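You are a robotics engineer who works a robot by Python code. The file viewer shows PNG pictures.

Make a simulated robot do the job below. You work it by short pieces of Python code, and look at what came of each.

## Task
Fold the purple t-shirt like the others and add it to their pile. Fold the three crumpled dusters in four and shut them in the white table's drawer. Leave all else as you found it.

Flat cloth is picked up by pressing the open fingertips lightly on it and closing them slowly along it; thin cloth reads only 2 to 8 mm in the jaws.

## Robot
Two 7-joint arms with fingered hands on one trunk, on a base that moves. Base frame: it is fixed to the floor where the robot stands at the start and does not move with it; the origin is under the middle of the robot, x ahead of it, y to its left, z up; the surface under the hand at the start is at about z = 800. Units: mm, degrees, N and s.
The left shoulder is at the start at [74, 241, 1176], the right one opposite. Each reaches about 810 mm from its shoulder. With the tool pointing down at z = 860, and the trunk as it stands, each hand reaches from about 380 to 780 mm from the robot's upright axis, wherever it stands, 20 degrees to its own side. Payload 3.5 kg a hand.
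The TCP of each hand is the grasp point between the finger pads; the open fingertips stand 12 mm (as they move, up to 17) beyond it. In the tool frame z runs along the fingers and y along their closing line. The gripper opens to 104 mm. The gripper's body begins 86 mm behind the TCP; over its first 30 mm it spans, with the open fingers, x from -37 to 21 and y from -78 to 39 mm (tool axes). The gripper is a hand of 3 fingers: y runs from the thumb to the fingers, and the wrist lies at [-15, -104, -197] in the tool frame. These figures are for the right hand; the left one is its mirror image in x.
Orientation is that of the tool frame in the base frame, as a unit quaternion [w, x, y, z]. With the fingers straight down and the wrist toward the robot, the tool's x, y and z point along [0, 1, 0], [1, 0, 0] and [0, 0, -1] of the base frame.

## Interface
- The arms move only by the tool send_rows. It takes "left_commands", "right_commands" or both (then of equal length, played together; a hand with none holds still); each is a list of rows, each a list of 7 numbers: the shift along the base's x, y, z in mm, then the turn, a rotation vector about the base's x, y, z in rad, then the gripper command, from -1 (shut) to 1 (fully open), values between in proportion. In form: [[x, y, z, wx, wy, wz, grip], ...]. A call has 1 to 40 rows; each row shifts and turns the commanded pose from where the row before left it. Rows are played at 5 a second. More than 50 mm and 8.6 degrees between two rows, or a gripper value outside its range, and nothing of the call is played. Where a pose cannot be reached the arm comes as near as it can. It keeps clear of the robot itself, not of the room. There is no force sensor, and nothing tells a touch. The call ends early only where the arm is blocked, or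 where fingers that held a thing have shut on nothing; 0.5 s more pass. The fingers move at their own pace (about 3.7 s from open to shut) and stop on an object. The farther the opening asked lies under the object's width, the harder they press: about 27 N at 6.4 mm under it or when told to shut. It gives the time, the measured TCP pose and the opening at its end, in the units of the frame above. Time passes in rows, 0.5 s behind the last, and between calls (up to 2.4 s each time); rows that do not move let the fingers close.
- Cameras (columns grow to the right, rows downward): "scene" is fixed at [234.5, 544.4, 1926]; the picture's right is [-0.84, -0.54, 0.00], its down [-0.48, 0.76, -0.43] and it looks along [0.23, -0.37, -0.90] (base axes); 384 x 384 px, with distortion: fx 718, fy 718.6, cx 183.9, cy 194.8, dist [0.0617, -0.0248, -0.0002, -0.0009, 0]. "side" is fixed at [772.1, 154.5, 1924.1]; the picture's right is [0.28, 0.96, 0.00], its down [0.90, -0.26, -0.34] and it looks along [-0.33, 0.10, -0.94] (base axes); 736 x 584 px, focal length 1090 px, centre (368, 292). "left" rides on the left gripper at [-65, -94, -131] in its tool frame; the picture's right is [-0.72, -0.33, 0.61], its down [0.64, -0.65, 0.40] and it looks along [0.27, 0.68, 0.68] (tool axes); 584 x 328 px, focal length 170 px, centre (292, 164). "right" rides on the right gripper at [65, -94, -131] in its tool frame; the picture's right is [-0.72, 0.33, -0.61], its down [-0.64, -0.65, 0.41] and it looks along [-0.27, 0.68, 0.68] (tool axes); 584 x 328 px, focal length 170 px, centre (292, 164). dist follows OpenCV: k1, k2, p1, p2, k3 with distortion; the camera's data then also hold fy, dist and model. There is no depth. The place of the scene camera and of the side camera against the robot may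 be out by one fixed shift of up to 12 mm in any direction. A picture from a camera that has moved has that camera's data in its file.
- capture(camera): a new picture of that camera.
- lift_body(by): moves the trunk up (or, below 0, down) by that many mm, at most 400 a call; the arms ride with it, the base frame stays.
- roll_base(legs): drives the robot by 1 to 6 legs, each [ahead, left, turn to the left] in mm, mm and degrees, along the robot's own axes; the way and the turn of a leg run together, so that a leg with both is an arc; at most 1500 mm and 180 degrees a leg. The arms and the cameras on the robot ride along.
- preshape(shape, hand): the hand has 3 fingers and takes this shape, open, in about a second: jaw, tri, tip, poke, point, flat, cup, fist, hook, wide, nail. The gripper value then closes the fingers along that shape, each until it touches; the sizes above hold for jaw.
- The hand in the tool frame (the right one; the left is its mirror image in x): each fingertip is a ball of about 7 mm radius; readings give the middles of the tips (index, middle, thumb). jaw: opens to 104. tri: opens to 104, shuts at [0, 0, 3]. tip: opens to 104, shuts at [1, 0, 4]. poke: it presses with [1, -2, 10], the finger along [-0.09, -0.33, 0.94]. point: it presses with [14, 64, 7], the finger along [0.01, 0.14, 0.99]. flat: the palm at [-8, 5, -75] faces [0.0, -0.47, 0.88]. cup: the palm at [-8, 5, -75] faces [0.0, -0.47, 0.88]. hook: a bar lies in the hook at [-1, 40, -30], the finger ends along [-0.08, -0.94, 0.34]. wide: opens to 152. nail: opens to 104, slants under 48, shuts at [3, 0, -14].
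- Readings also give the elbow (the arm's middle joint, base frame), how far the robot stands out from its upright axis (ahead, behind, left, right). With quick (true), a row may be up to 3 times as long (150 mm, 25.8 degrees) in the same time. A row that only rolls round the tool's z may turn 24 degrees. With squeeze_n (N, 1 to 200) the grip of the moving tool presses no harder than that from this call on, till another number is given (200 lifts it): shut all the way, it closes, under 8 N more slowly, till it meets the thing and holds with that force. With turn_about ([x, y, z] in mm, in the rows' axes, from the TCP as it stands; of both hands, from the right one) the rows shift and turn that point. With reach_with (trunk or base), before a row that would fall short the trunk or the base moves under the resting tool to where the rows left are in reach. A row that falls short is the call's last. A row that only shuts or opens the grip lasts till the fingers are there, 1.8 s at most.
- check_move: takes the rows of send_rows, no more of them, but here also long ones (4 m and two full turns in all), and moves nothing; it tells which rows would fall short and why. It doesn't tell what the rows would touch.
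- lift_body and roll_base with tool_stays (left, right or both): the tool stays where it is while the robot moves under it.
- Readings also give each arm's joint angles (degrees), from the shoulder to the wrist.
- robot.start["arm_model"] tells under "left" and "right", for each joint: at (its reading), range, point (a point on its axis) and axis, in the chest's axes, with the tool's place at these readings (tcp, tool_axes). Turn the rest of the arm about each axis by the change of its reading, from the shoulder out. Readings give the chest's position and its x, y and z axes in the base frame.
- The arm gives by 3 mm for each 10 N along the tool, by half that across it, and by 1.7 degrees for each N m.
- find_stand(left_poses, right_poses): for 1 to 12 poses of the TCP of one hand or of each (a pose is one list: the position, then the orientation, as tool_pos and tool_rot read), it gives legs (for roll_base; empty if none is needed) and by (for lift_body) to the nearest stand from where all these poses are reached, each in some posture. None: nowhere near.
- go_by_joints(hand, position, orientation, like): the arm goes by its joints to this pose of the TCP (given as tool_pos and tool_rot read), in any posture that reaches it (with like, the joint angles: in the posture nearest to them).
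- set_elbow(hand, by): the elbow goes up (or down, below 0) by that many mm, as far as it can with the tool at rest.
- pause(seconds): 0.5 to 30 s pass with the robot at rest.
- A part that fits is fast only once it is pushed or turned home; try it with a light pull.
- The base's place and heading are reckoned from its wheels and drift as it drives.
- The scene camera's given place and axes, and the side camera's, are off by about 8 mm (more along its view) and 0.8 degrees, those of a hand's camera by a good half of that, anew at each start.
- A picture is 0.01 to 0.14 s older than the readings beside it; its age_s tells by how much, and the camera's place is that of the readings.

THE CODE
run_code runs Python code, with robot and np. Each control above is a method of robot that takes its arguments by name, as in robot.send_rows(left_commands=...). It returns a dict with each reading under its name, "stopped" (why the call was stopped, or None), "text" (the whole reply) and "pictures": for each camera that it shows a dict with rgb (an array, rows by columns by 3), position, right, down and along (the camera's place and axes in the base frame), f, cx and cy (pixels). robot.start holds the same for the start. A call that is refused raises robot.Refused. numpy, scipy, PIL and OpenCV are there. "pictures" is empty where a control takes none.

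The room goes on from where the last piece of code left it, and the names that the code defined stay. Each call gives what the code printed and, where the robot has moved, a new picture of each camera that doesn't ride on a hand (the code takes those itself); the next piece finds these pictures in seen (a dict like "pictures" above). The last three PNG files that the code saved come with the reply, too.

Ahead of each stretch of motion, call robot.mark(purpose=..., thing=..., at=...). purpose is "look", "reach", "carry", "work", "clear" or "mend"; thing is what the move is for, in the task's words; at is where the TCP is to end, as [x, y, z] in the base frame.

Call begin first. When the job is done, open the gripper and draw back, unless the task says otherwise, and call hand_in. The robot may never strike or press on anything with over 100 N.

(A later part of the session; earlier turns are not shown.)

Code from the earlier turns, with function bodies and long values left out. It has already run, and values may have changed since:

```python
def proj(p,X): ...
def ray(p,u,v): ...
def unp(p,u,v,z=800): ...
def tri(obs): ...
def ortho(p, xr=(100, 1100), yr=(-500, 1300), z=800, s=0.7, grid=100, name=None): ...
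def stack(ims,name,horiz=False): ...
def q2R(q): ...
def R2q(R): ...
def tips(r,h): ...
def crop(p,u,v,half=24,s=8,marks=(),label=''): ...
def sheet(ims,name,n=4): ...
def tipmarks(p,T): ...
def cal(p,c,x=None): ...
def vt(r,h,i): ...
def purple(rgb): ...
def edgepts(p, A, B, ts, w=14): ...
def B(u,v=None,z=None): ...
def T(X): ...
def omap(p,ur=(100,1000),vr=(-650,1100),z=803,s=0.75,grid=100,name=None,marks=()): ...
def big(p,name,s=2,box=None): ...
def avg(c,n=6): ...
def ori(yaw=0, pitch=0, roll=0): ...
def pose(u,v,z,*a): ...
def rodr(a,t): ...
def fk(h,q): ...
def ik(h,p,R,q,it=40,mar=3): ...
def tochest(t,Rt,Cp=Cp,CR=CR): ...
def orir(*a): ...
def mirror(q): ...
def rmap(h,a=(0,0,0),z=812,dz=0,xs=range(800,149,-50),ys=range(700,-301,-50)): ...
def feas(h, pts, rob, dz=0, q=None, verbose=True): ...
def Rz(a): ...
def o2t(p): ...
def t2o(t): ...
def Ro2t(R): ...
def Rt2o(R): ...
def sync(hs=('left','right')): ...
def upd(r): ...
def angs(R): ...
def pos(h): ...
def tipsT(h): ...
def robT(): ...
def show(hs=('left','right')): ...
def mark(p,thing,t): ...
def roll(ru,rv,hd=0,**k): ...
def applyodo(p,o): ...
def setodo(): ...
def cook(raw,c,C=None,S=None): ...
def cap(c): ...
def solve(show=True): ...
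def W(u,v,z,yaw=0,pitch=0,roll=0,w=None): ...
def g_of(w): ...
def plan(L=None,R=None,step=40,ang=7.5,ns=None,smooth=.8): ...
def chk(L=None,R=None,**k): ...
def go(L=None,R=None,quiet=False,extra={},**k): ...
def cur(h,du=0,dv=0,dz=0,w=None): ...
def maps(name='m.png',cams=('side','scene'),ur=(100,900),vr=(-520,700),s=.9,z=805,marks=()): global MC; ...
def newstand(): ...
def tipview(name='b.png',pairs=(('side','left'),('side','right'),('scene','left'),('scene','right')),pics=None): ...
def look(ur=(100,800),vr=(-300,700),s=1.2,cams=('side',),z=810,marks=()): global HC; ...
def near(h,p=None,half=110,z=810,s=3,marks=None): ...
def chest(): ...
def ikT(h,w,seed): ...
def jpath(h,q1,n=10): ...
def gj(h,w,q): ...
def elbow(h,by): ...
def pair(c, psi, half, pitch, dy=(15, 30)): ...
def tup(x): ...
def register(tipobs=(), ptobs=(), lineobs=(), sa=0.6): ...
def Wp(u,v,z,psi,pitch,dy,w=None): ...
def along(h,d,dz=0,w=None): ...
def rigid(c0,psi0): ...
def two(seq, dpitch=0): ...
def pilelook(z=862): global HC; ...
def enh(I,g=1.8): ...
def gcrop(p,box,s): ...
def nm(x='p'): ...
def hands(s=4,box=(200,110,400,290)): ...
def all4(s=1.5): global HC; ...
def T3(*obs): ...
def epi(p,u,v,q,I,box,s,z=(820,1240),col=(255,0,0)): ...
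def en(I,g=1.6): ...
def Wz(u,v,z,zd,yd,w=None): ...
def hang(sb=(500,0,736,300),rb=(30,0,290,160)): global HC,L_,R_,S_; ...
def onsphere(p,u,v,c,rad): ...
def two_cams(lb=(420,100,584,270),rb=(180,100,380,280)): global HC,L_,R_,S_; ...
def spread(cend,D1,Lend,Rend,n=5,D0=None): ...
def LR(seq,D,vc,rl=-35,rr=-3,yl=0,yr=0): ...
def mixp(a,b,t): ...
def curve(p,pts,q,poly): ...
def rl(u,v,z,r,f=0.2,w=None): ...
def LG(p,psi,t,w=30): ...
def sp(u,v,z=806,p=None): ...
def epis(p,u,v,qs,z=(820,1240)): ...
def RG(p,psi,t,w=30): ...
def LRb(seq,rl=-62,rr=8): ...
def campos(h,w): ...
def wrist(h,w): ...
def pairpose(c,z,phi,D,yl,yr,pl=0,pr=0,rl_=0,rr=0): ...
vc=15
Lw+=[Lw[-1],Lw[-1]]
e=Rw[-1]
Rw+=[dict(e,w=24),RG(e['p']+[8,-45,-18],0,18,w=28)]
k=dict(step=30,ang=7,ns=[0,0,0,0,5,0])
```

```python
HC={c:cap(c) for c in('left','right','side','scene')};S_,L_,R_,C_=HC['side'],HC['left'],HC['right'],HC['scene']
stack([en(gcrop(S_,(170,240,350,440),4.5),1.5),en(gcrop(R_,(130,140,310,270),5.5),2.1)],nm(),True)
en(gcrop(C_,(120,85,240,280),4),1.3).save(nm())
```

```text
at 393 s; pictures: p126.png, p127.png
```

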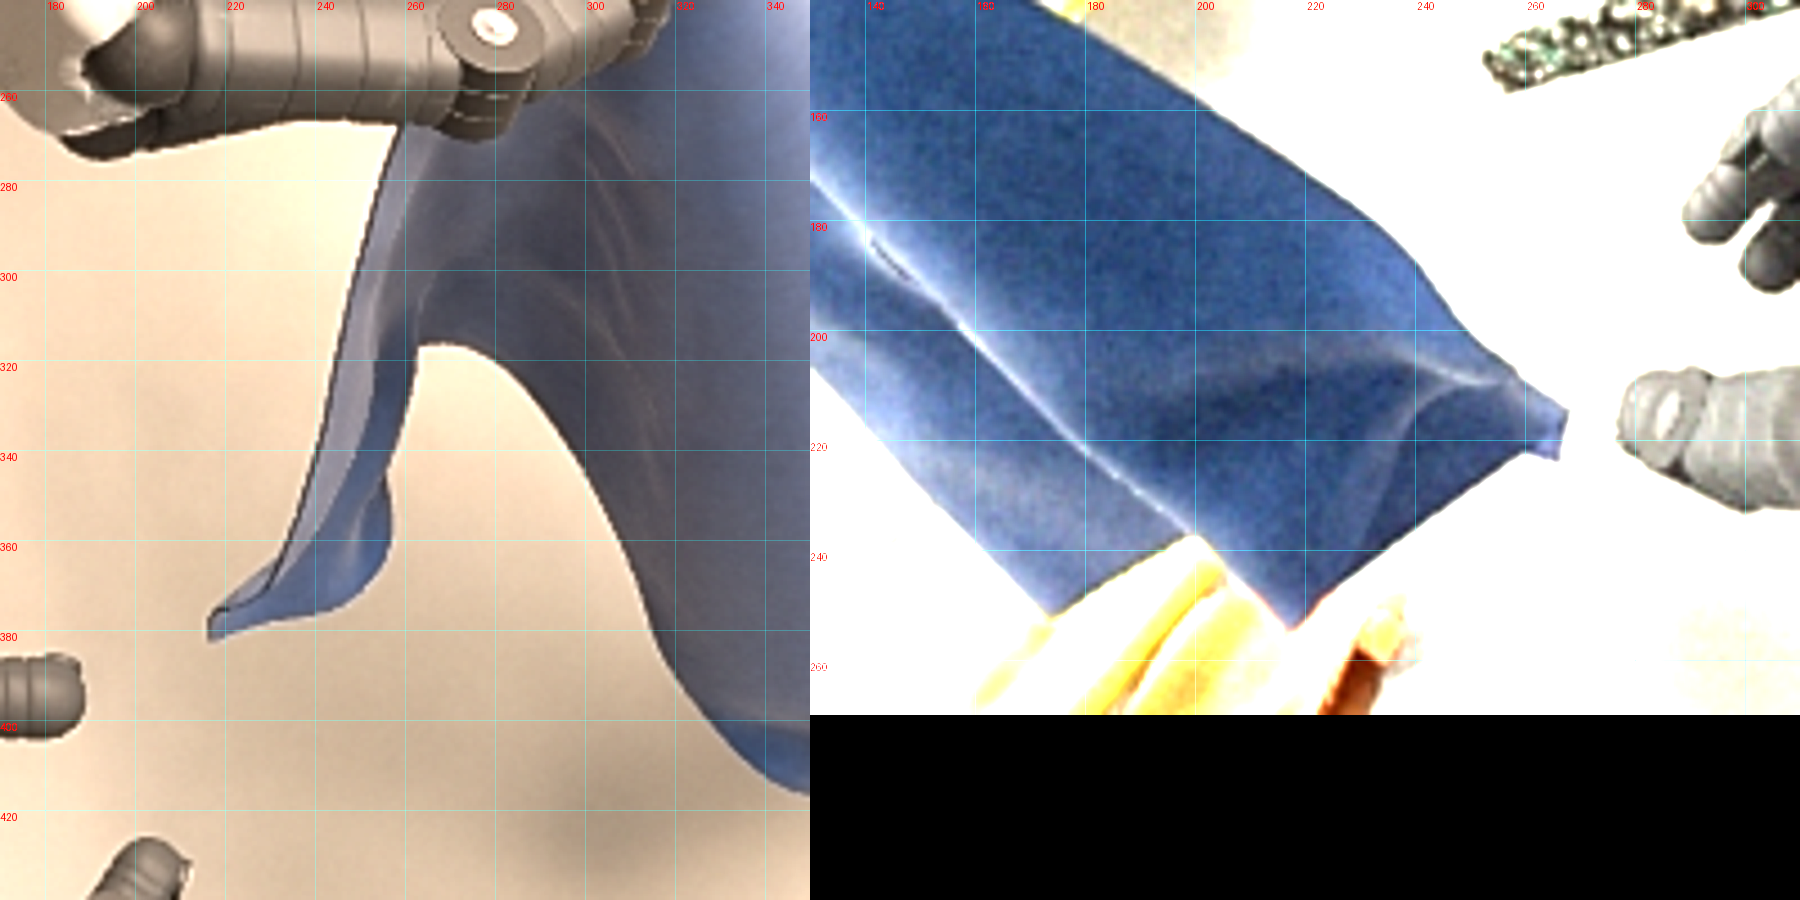

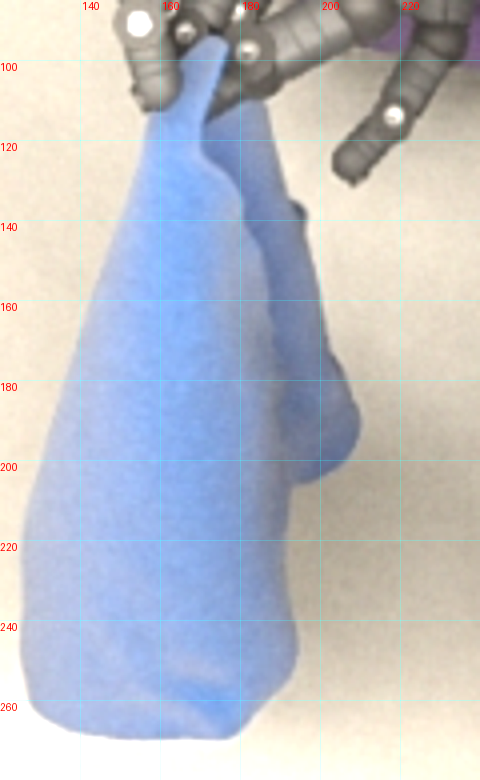

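```python
A=T3((S_,216,382),(R_,268,214.5));T3((S_,216,377),(R_,266,223.5))
print('top hem');curve(R_,[(258,208),(248,198),(238,185),(222,172),(200,157)],S_,[(216,377),(224,374),(231,368),(237,350),(243,320),(250,290),(258,267)])
print('low hem');curve(R_,[(259,222),(250,229),(235,240),(218,254)],S_,[(216,382),(230,378),(245,375),(254,368),(257,360),(256,345),(262,325),(263,317),(255,305)])
```

```text
[(216, 382), (268, 214.5)] [497. -13. 974.] [2.5 2.5] dist to left TCP 271.0
[(216, 377), (266, 223.5)] [491. -10. 968.] [1.7 1.7] dist to left TCP 276.0
top hem
(258, 208) [496.8 -10.2 987.4] 1.7 216.0 377.0
(248, 198) [ 500.    -7.5 1001.5] 0.0 217.9 376.3
(238, 185) [ 505.3   -2.  1016.6] 0.0 224.0 374.0
(222, 172) [ 507.5    6.8 1035.2] 0.1 231.8 365.5
(200, 157) [ 506.4   14.5 1058.7] 0.1 236.2 352.5
low hem
(259, 222) [496.2   5.6 963.9] 0.0 234.7 377.1
(250, 229) [492.1  27.1 954.6] 0.0 255.0 365.2
(235, 240) [474.9  37.7 958.7] 0.0 256.6 342.9
(218, 254) [456.4  53.3 959.1] 0.0 262.8 318.4
at 393 s; pictures: none, as the robot has not moved
```

```python
mark('mend','blue duster',(498,7,981))
Rw=[RG((502,-24,981),8,10,w=28),RG((498,7,981),12,5,w=28),RG((498,7,981),12,5,w=0),RG((498,7,981),12,5,w=0)]
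if chk(R=Rw):
    go(R=Rw,step=12,ns=[0,0,6,3],smooth=.2);print(tipsT('right').round(1))
    HC={c:cap(c) for c in('left','right','side','scene')};S_,L_,R_,C_=HC['side'],HC['left'],HC['right'],HC['scene']
    stack([en(gcrop(S_,(150,280,330,440),4.5),1.5),en(gcrop(R_,(180,130,360,280),5),2.1)],nm(),True)
```

```text
5 rows: every row is in reach
t 397.6 stopped None rob [-81.4  19.2  -0.6] chest z 1178.2
  right [497.9   7.2 980.1] [ 8.5 -3.6 85. ] w 0.0 err [-0.1  0.2 -0.9] tipz [986.6 972.2 979.1] q [ 48  23 -40  78 113 -38  15]
[[500.   12.2 986.6]
 [497.8   9.5 972.2]
 [495.5  10.1 979.1]]
at 398 s; pictures: scene, side, p128.png
```

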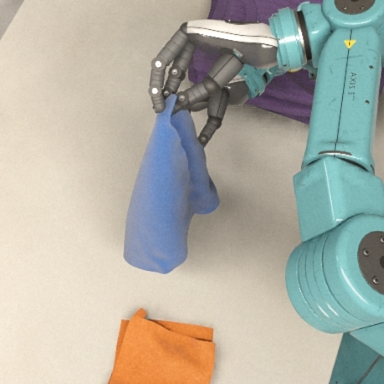

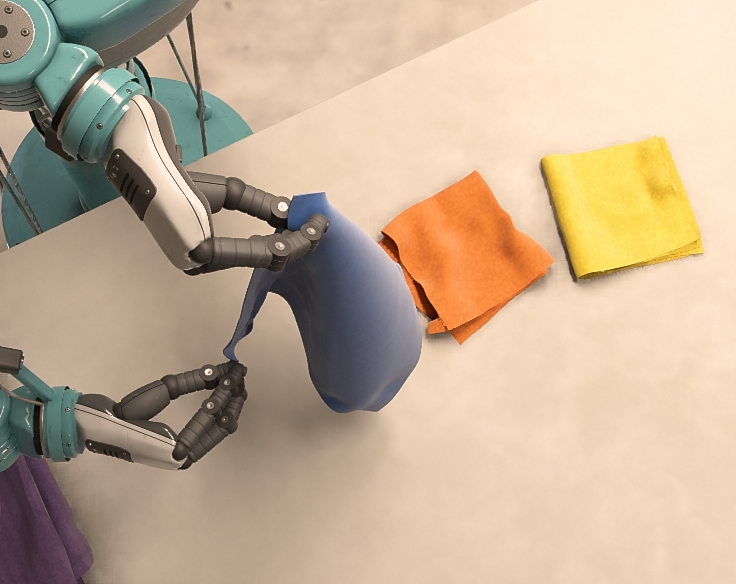

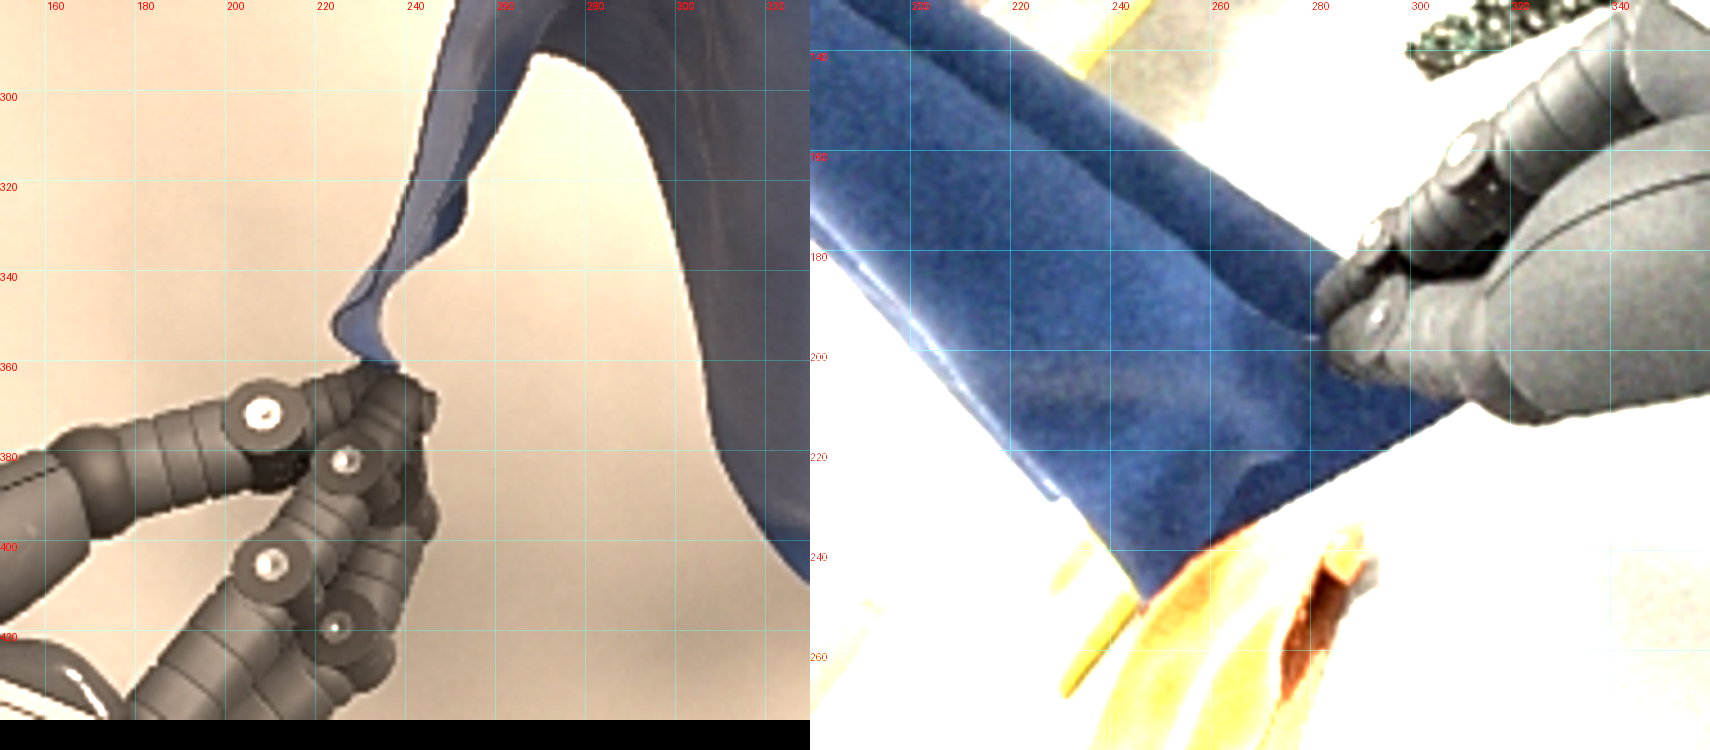

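```python
Lw,Rw=spread((575,vc,1118),254,(0,20,-18),(0,22,14),n=5)
mark('work','blue duster',(575,vc+127,1118))
if chk(L=Lw,R=Rw,step=30,ang=7):
    go(L=Lw,R=Rw,step=30,ang=7);upd(robot.pause(seconds=0.5));all4()
```

```text
15 rows: every row is in reach
t 401.8 stopped None rob [-81.4  19.2  -0.6] chest z 1177.2
  left [ 574.2  142.3 1117.9] [ -0.2  19.7 -18.2] w 0.0 err [-0.8  0.3 -0.1] tipz [1116.8 1111.2 1112.3] q [ 95  37 -69  97  46 -68  71]
  right [ 574.8 -111.4 1117.8] [-0.2 22.  13.9] w 0.0 err [-0.2  0.6 -0.2] tipz [1117.5 1112.4 1114.1] q [ 92  34 -66  97  40 -72  68]
at 403 s; pictures: scene, side, a129.png
```

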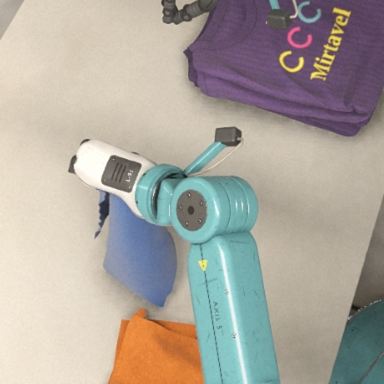

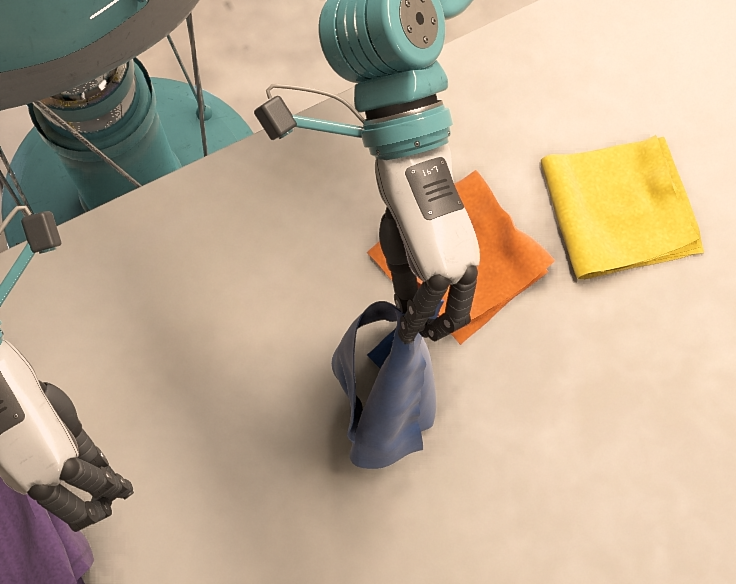

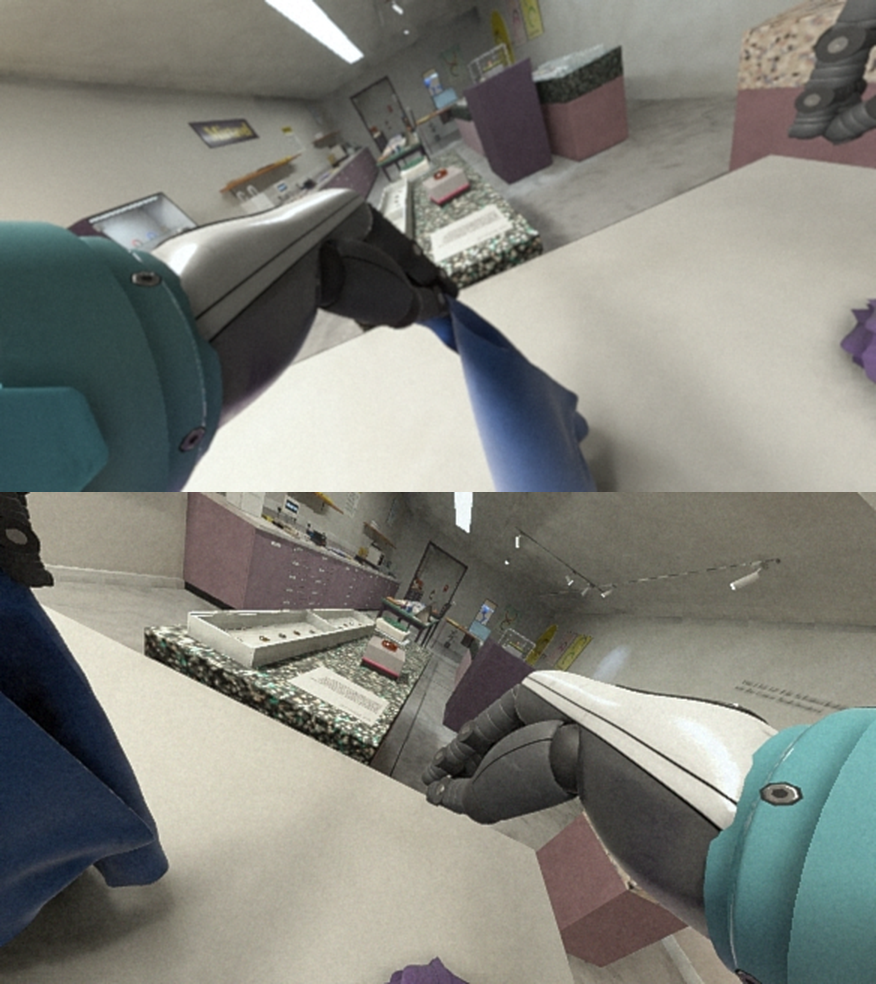

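```python
HC={c:avg(c,2) for c in('left','right','side','scene')};S_,L_,R_,C_=HC['side'],HC['left'],HC['right'],HC['scene']
stack([en(gcrop(S_,(315,285,455,480),4.6),1.6),en(gcrop(R_,(0,130,150,320),4.7),2.4)],nm(),True)
stack([en(gcrop(C_,(80,170,190,315),5.5),1.3),en(gcrop(L_,(270,180,420,328),5.4),1.8)],nm(),True)
```

```text
at 404 s; pictures: p130.png, p131.png
```

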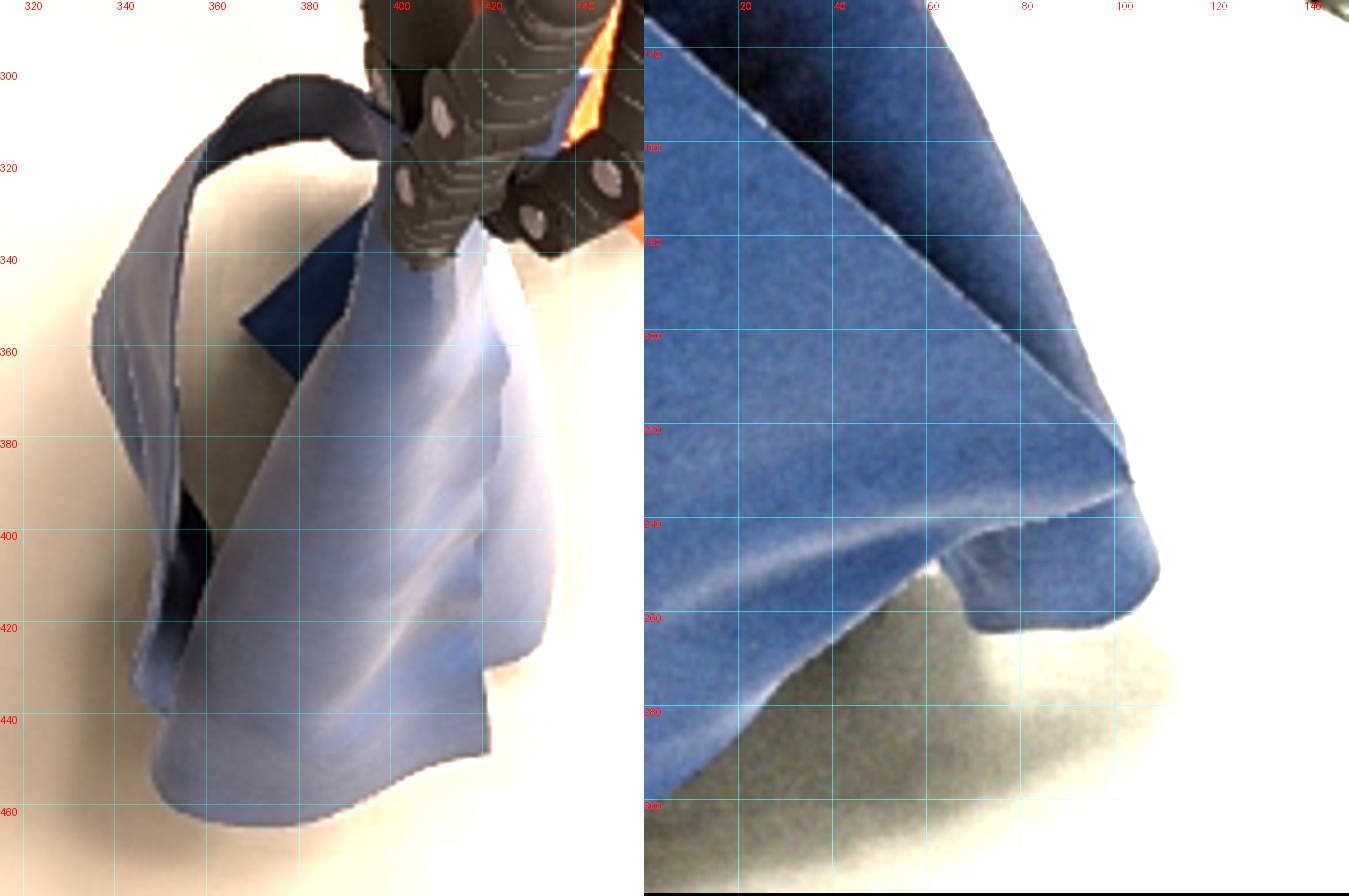

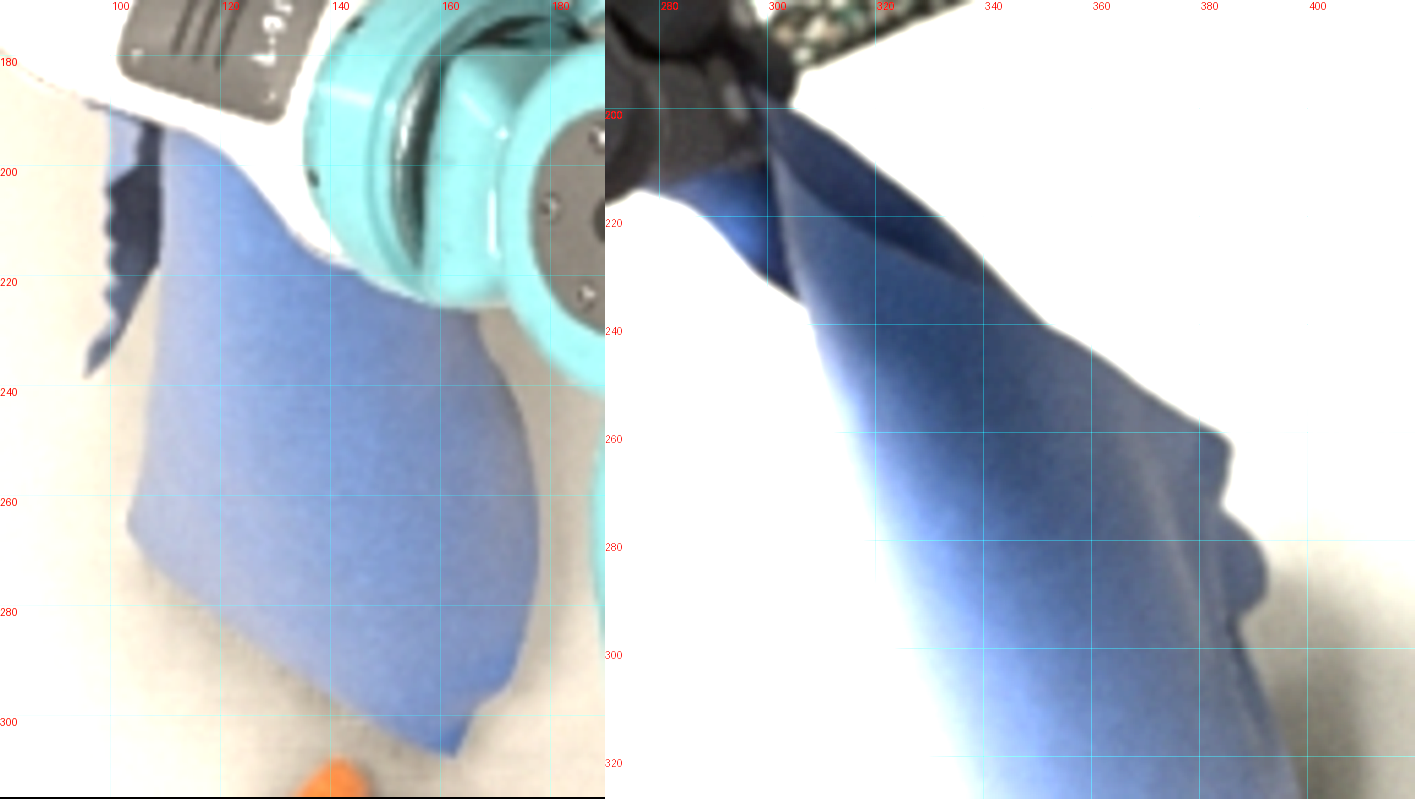

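```python
A=T3((S_,351,441),(R_,103.5,233));T3((S_,351,441),(L_,384,261));T3((S_,421.5,449),(C_,95,239))
print('top hem');curve(R_,[(100,222),(85,207),(60,185),(30,158),(5,138)],S_,[(351,441),(346,436),(350,425),(352,400),(353,360),(356,330),(360,318),(380,301)])
print('low hem');curve(R_,[(90,238),(75,243),(62,249),(40,266),(20,285)],S_,[(351,441),(344,434),(347,420),(349,405),(343,385),(336,365),(336,350),(348,327),(360,314)])
print('lobe');curve(R_,[(109.5,252),(103,262),(85,263),(70,264)],S_,[(352,440),(348,452),(353,461),(370,465),(390,461),(410,451)])
```

```text
[(351, 441), (103.5, 233)] [586.  77. 905.] [1.7 1.7] dist to left TCP 223.0
[(351, 441), (384, 261)] [587.  75. 911.] [0.6 0.6] dist to left TCP 218.0
[(421.5, 449), (95, 239)] [615. 140. 843.] [0.6 0.6] dist to left TCP 278.0
top hem
(100, 222) [579.9  78.6 937.7] 0.1 349.6 426.1
(85, 207) [570.7  86.2 972.9] 0.1 351.7 404.3
(60, 185) [ 558.    94.7 1014.6] 0.2 352.6 375.2
(30, 158) [ 547.8  102.2 1050.3] 0.1 354.0 349.7
(5, 138) [ 541.4  107.5 1070.1] 0.2 355.7 333.1
low hem
(90, 238) [569.6  80.5 914.6] 0.0 346.8 421.0
(75, 243) [559.5  87.7 913.3] 0.0 348.5 408.6
(62, 249) [549.7  91.2 913.1] 0.1 346.9 398.1
(40, 266) [532.7  95.2 902.7] 0.1 342.5 383.6
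(20, 285) [517.6  98.3 888.3] 0.1 338.7 372.6
lobe
(109.5, 252) [588.3  72.5 853.6] 0.0 349.7 455.1
(103, 262) [595.3  88.6 797.2] 0.0 367.7 464.4
(85, 263) [597.9 121.7 764.4] 0.1 396.2 457.9
(70, 264) [595.2 141.5 751.9] 2.1 410.0 451.0
at 404 s; pictures: none, as the robot has not moved
```

```python
mark('mend','blue duster',(508,90,1215))
Lw=[W(550,125,1175,0,21,15),W(508,90,1215,0,22,60)]
Rw=[W(550,-100,1050,0,12,42,w=20),RG((515,-65,975),4,15,w=32)]
if chk(L=Lw,R=Rw,ang=6.5):
    go(L=Lw,R=Rw,ang=6.5);upd(robot.pause(seconds=2.0))
    S1_=cap('side');HC={c:cap(c) for c in('side','left','right','scene')};S_,L_,R_,C_=HC['side'],HC['left'],HC['right'],HC['scene']
    print(np.abs(S1_['rgb'].astype(int)-S_['rgb']).max(2).__gt__(60).sum())
    stack([en(gcrop(S_,(140,200,440,460),3),1.5),en(gcrop(R_,(100,110,320,290),4),2.1)],nm(),True)
```

```text
13 rows: every row is in reach
t 406.7 stopped None rob [-81.4  19.2  -0.6] chest z 1177.8
  left [ 507.2   90.9 1215.1] [ 0.1 21.8 60.3] w 0.0 err [-0.8  0.9  0.1] tipz [1207.8 1222.6 1215.1] q [ 123    3  -96   86   41 -108   33]
  right [515.2 -63.8 974.8] [ 3.7 -0.3 75.2] w 32.6 err [ 0.1  1.2 -0.2] tipz [980.1 962.6 974.5] q [ 51  37 -46  85 109 -30  24]
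675
at 409 s; pictures: scene, side, p132.png
```

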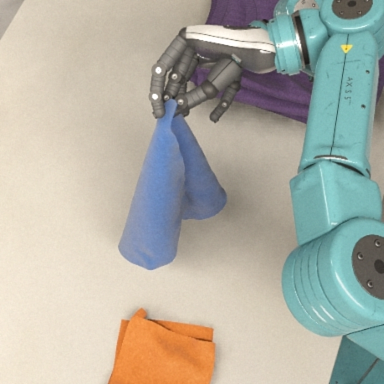

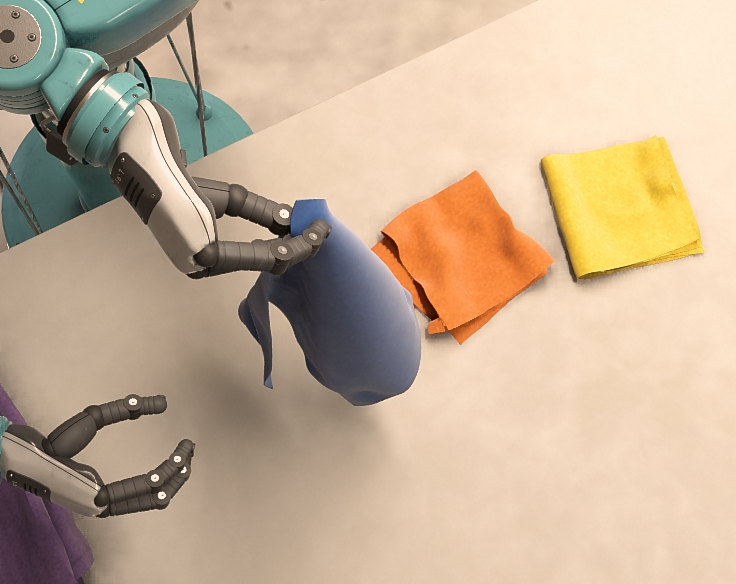

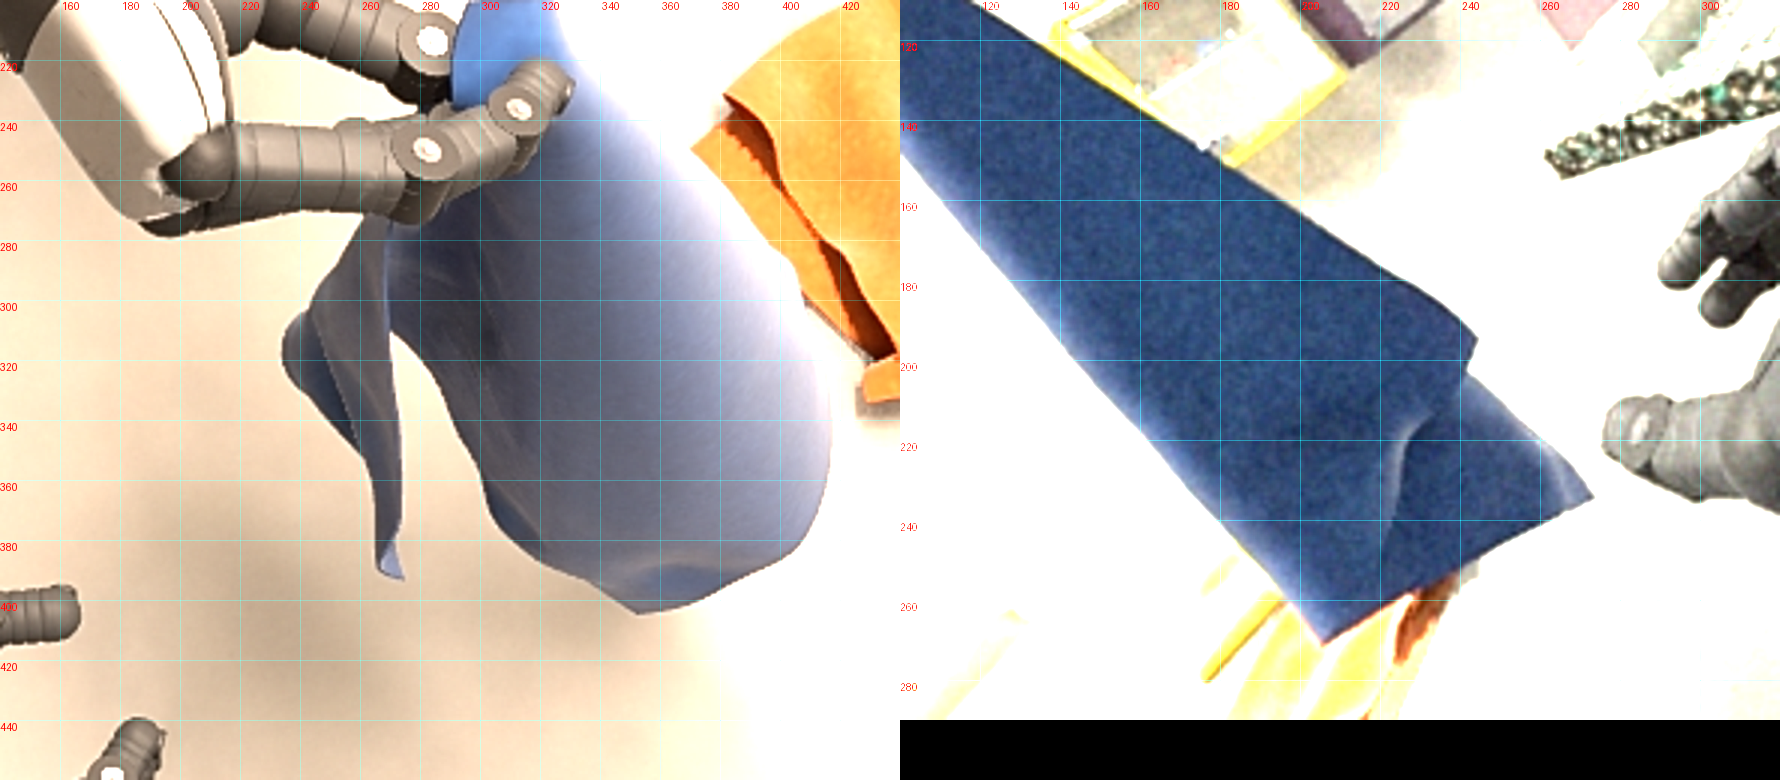

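```python
import inspect
show()
```

```text
t 408.8 stopped None rob [-81.4  19.2  -0.6] chest z 1177.7
  left [ 507.3   90.8 1214.9] [ 0.2 21.8 60.3] w 0.0 err [-0.7  0.8 -0.1] tipz [1207.6 1222.4 1214.9] q [ 123    3  -96   86   41 -108   33]
  right [515.1 -64.  975. ] [ 3.7 -0.3 75.2] w 32.6 err [0.1 1.  0. ] tipz [980.3 962.8 974.7] q [ 52  37 -47  85 109 -30  24]
at 409 s; pictures: none, as the robot has not moved
```

```python
S_=avg('side',4); C_=avg('scene',4); R_=avg('right',4); L_=avg('left',4)
from PIL import Image
stack([gcrop(S_,(150,180,420,480),3), gcrop(C_,(60,0,330,300),3)],'a.png',horiz=True)
stack([gcrop(R_,(0,0,584,328),2), gcrop(L_,(0,0,584,328),2)],'b.png')
```

```text
at 412 s; pictures: a.png, b.png
```

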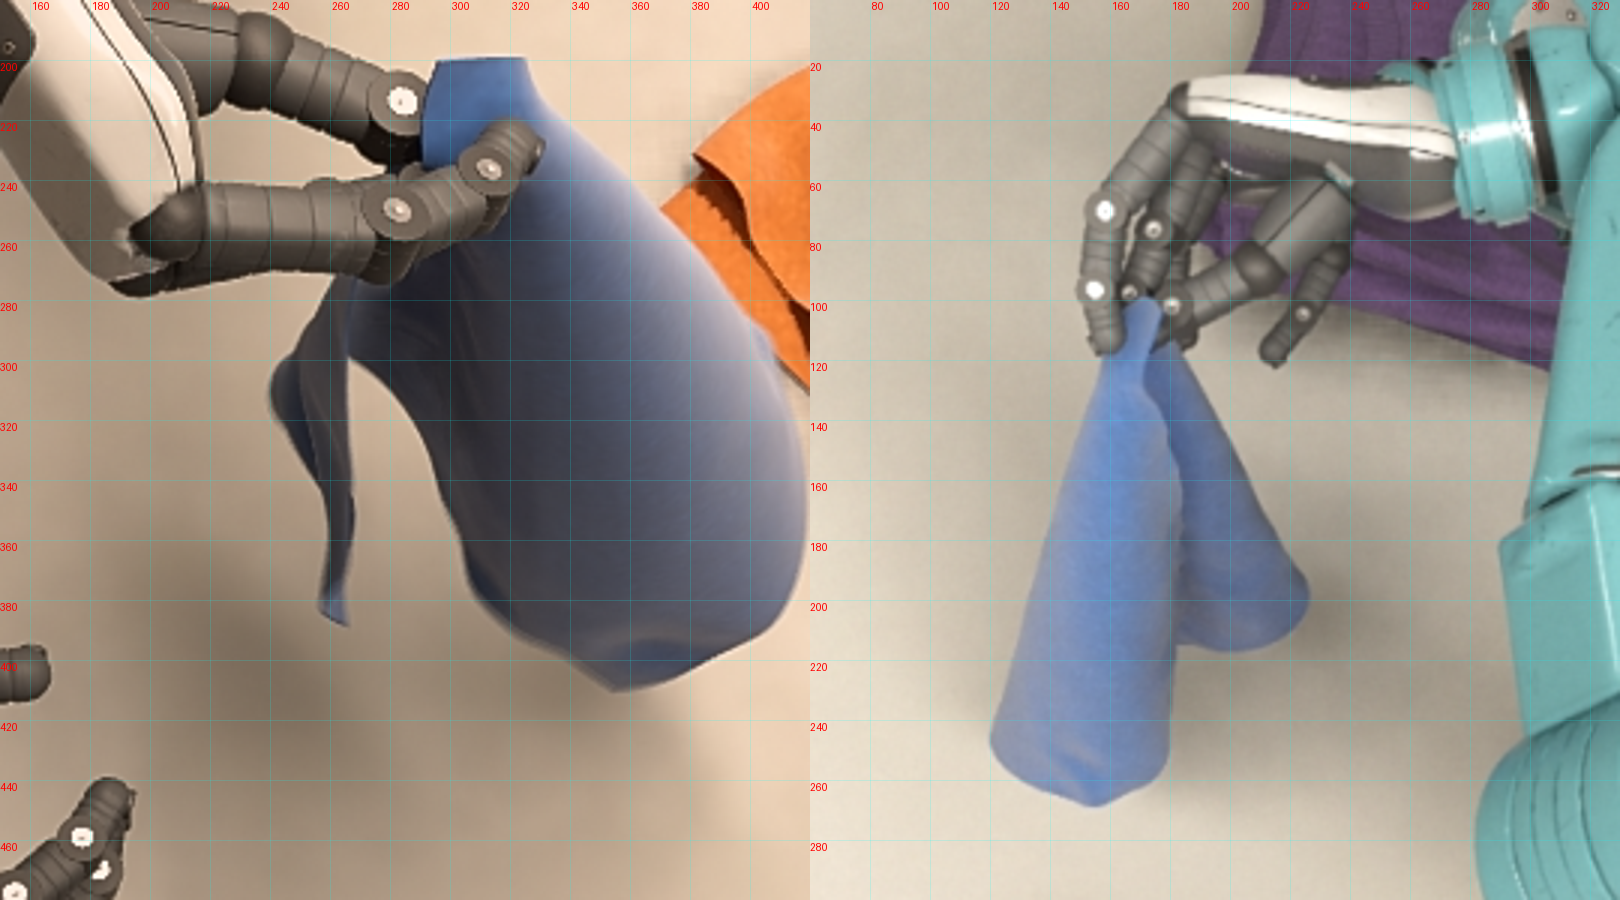

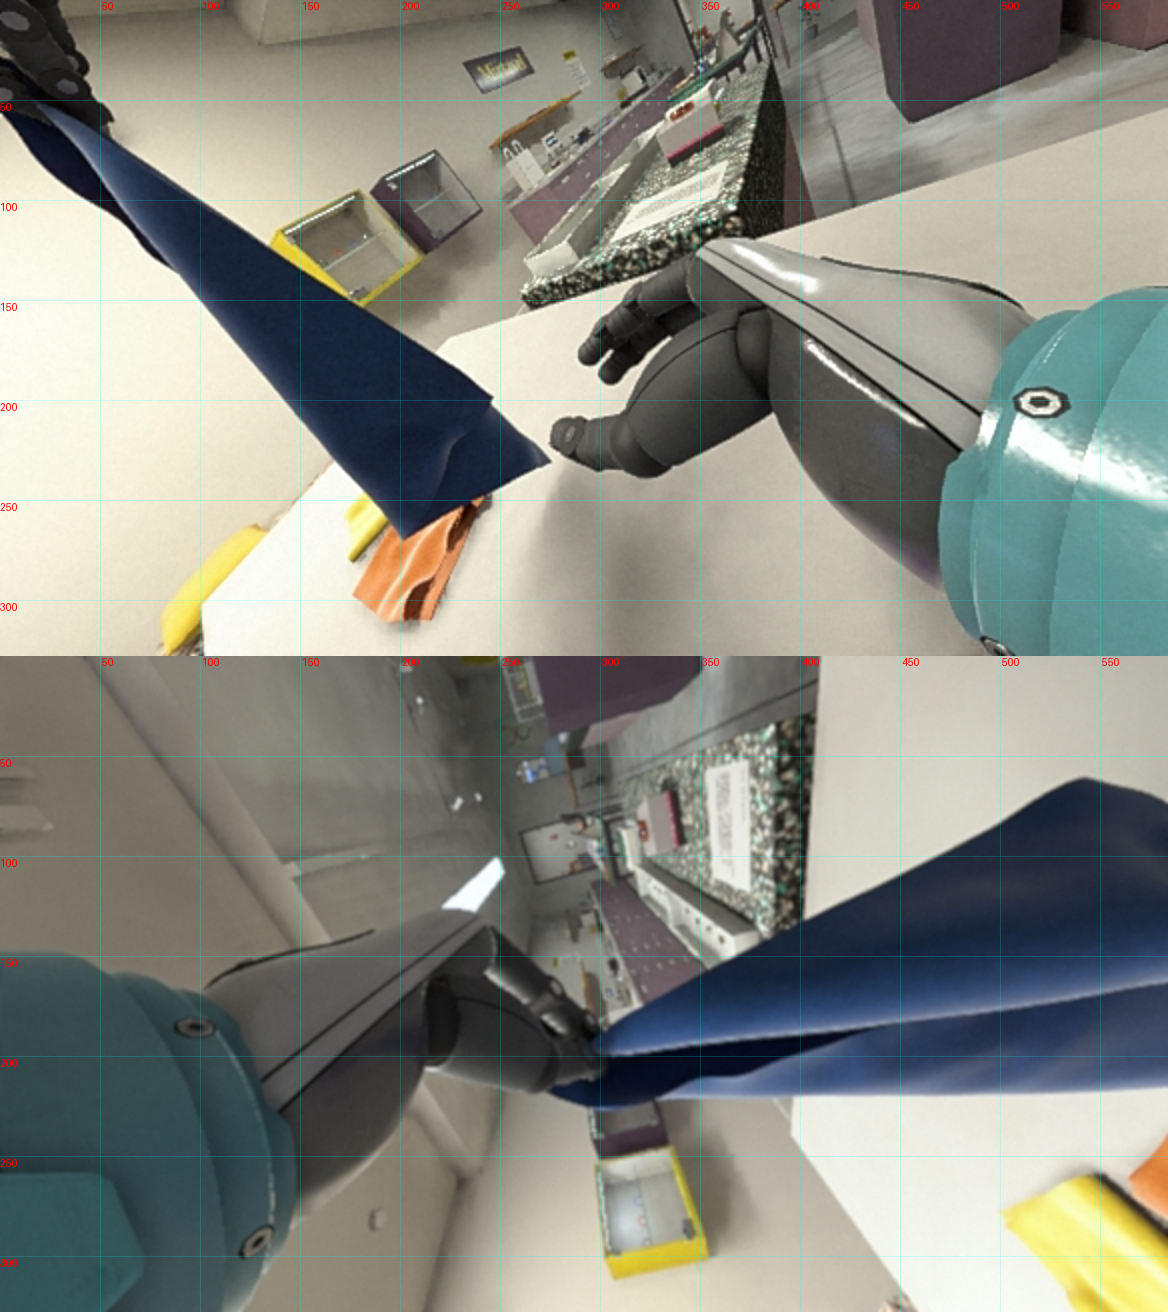

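```python
print(T3((S_,265,388),(R_,246,199)))
S2=avg('side',4); R2=avg('right',4); C2=avg('scene',4)
stack([gcrop(S_,(220,280,330,420),6), gcrop(S2,(220,280,330,420),6)],'a.png',horiz=True)
def enh(p,g=2.2):
    q=dict(p); q['rgb']=(255*(p['rgb']/255.)**(1/g)).astype(np.uint8); return q
stack([gcrop(enh(R_),(150,140,300,280),5), gcrop(enh(R2),(150,140,300,280),5)],'b.png',horiz=True)
print(tipsT('right'))
```

```text
[(265, 388), (246, 199)] [520.  25. 971.] [0.6 0.6] dist to left TCP 253.0
[519.77884404  25.36262353 971.13428175]
[[538.48770588 -56.76298119 980.33098199]
 [538.07581459 -61.21956297 962.77794167]
 [490.36313055 -62.48585497 974.70213081]]
at 412 s; pictures: a.png, b.png
```

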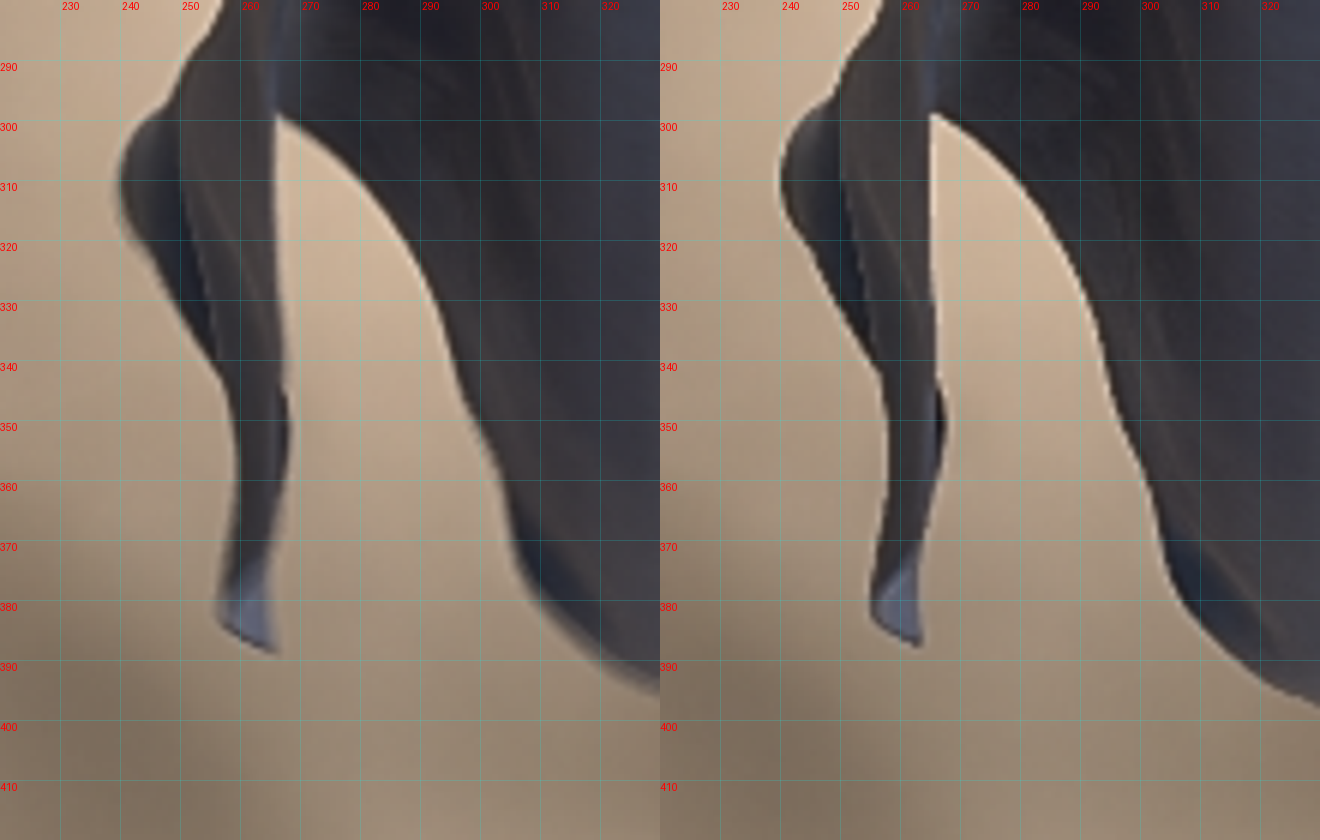

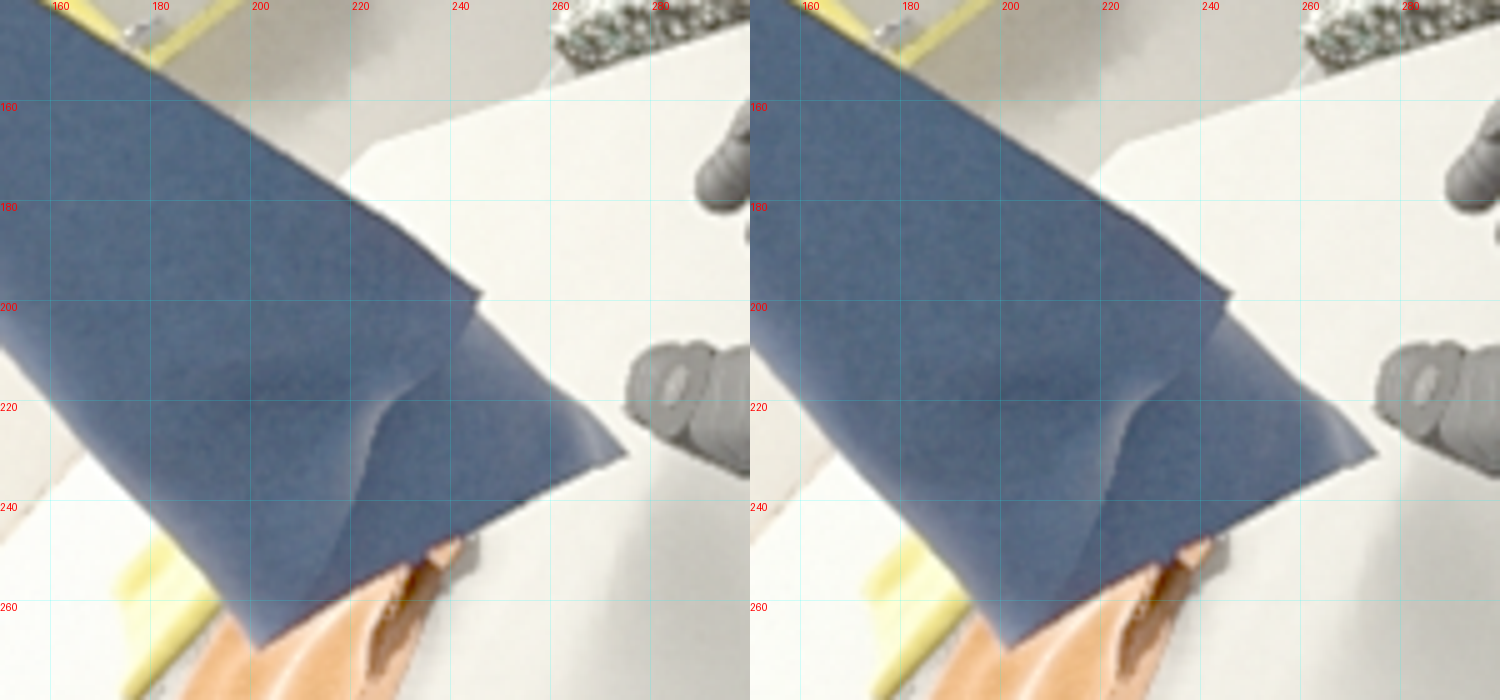

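```python
print(T3((S2,263.5,387.5),(R2,246.3,198.5)))
print('top hem'); print(np.round(curve(R2,[(240,193.5),(230,186),(220,179),(200,166),(180,153)],S2,[(263.5,387.5),(263,378),(263.5,368),(266,348),(265.5,330),(265,300),(263,270)])))
print('bottom'); print(np.round(curve(R2,[(244,204),(241,210),(237,215),(226,221),(222,235),(218,248),(210,261),(202,270)],S2,[(263.5,387.5),(256,383),(255,380),(257,365),(257.5,345),(245,325),(239,310),(245,298)])))
print('main lobe: bottom corner', T3((S2,352,410),(R2,275.5,230.5)))
big(S2,'a.png',3,(120,180,460,500))
```

```text
[(263.5, 387.5), (246.3, 198.5)] [519.  24. 972.] [0.1 0.1] dist to left TCP 252.0
[519.46682126  24.08536422 972.08279472]
top hem
(240, 193.5) [518.9  25.3 983.6] 0.0 263.3 382.9
(230, 186) [ 517.8   27.5 1000.4] 0.0 263.1 375.6
(220, 179) [ 516.5   30.1 1015.7] 0.0 263.5 368.3
(200, 166) [ 513.8   36.  1043.1] 0.0 265.3 353.5
(180, 153) [ 510.9   40.4 1068.1] 0.0 265.8 339.3
Traceback (most recent call last):
  File "code173", line 2, in <module>
    print('top hem'); print(np.round(curve(R2,[(240,193.5),(230,186),(220,179),(200,166),(180,153)],S2,[(263.5,387.5),(263,378),(263.5,368),(266,348),(265.5,330),(265,300),(263,270)])))
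                            ~~~~~~~~^^^^^^^^^^^^^^^^^^^^^^^^^^^^^^^^^^^^^^^^^^^^^^^^^^^^^^^^^^^^^^^^^^^^^^^^^^^^^^^^^^^^^^^^^^^^^^^^^^^^^^^^^^^^^^^^^^^^^^^^^^^^^^^^^^^^^^^^^^^^^^^^^^^^
TypeError: loop of ufunc does not support argument 0 of type NoneType which has no callable rint method
at 412 s; pictures: none, as the robot has not moved
```

```python
print('bottom'); curve(R2,[(244,204),(241,210),(237,215),(226,221),(222,235),(218,248),(210,261),(202,270)],S2,[(263.5,387.5),(256,383),(255,380),(257,365),(257.5,345),(245,325),(239,310),(245,298)])
print('main lobe: bottom corner', T3((S2,352,410),(R2,275.5,230.5)))
big(S2,'a.png',3,(120,180,460,500))
for z in (1000,980,960,940):
    print(z,[np.round(T(unp(S2,*p,z))) for p in [(265,299),(280,311),(293,332),(302,362),(306,380),(330,398)]])
```

```text
bottom
(244, 204) [509.9  20.4 972.1] 0.0 255.1 380.2
(241, 210) [503.   24.3 968.7] 0.1 256.0 372.8
(237, 215) [496.1  28.6 967.3] 0.0 257.0 364.3
(226, 221) [483.7  35.6 972. ] 0.1 257.4 347.8
(222, 235) [468.3  36.4 965. ] 0.1 251.5 335.3
(218, 248) [454.6  35.8 959.7] 0.0 245.0 325.0
(210, 261) [439.8  37.3 958.2] 0.0 239.6 311.6
(202, 270) [429.3  47.4 955. ] 0.1 244.8 298.4
[(352, 410), (275.5, 230.5)] [546.  97. 838.] [0.3 0.3] dist to left TCP 379.0
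main lobe: bottom corner [545.96498933  97.11794024 838.03889186]
1000 [array([ 455.,   60., 1000.]), array([ 471.,   67., 1000.]), array([ 494.,   69., 1000.]), array([ 523.,   63., 1000.]), array([ 539.,   59., 1000.]), array([ 563.,   70., 1000.])]
980 [array([448.,  62., 980.]), array([465.,  69., 980.]), array([488.,  70., 980.]), array([517.,  65., 980.]), array([533.,  60., 980.]), array([558.,  71., 980.])]
960 [array([441.,  63., 960.]), array([458.,  70., 960.]), array([482.,  72., 960.]), array([511.,  66., 960.]), array([528.,  62., 960.]), array([553.,  73., 960.])]
940 [array([433.,  65., 940.]), array([451.,  72., 940.]), array([475.,  74., 940.]), array([506.,  68., 940.]), array([523.,  63., 940.]), array([549.,  75., 940.])]
at 412 s; pictures: a.png
```

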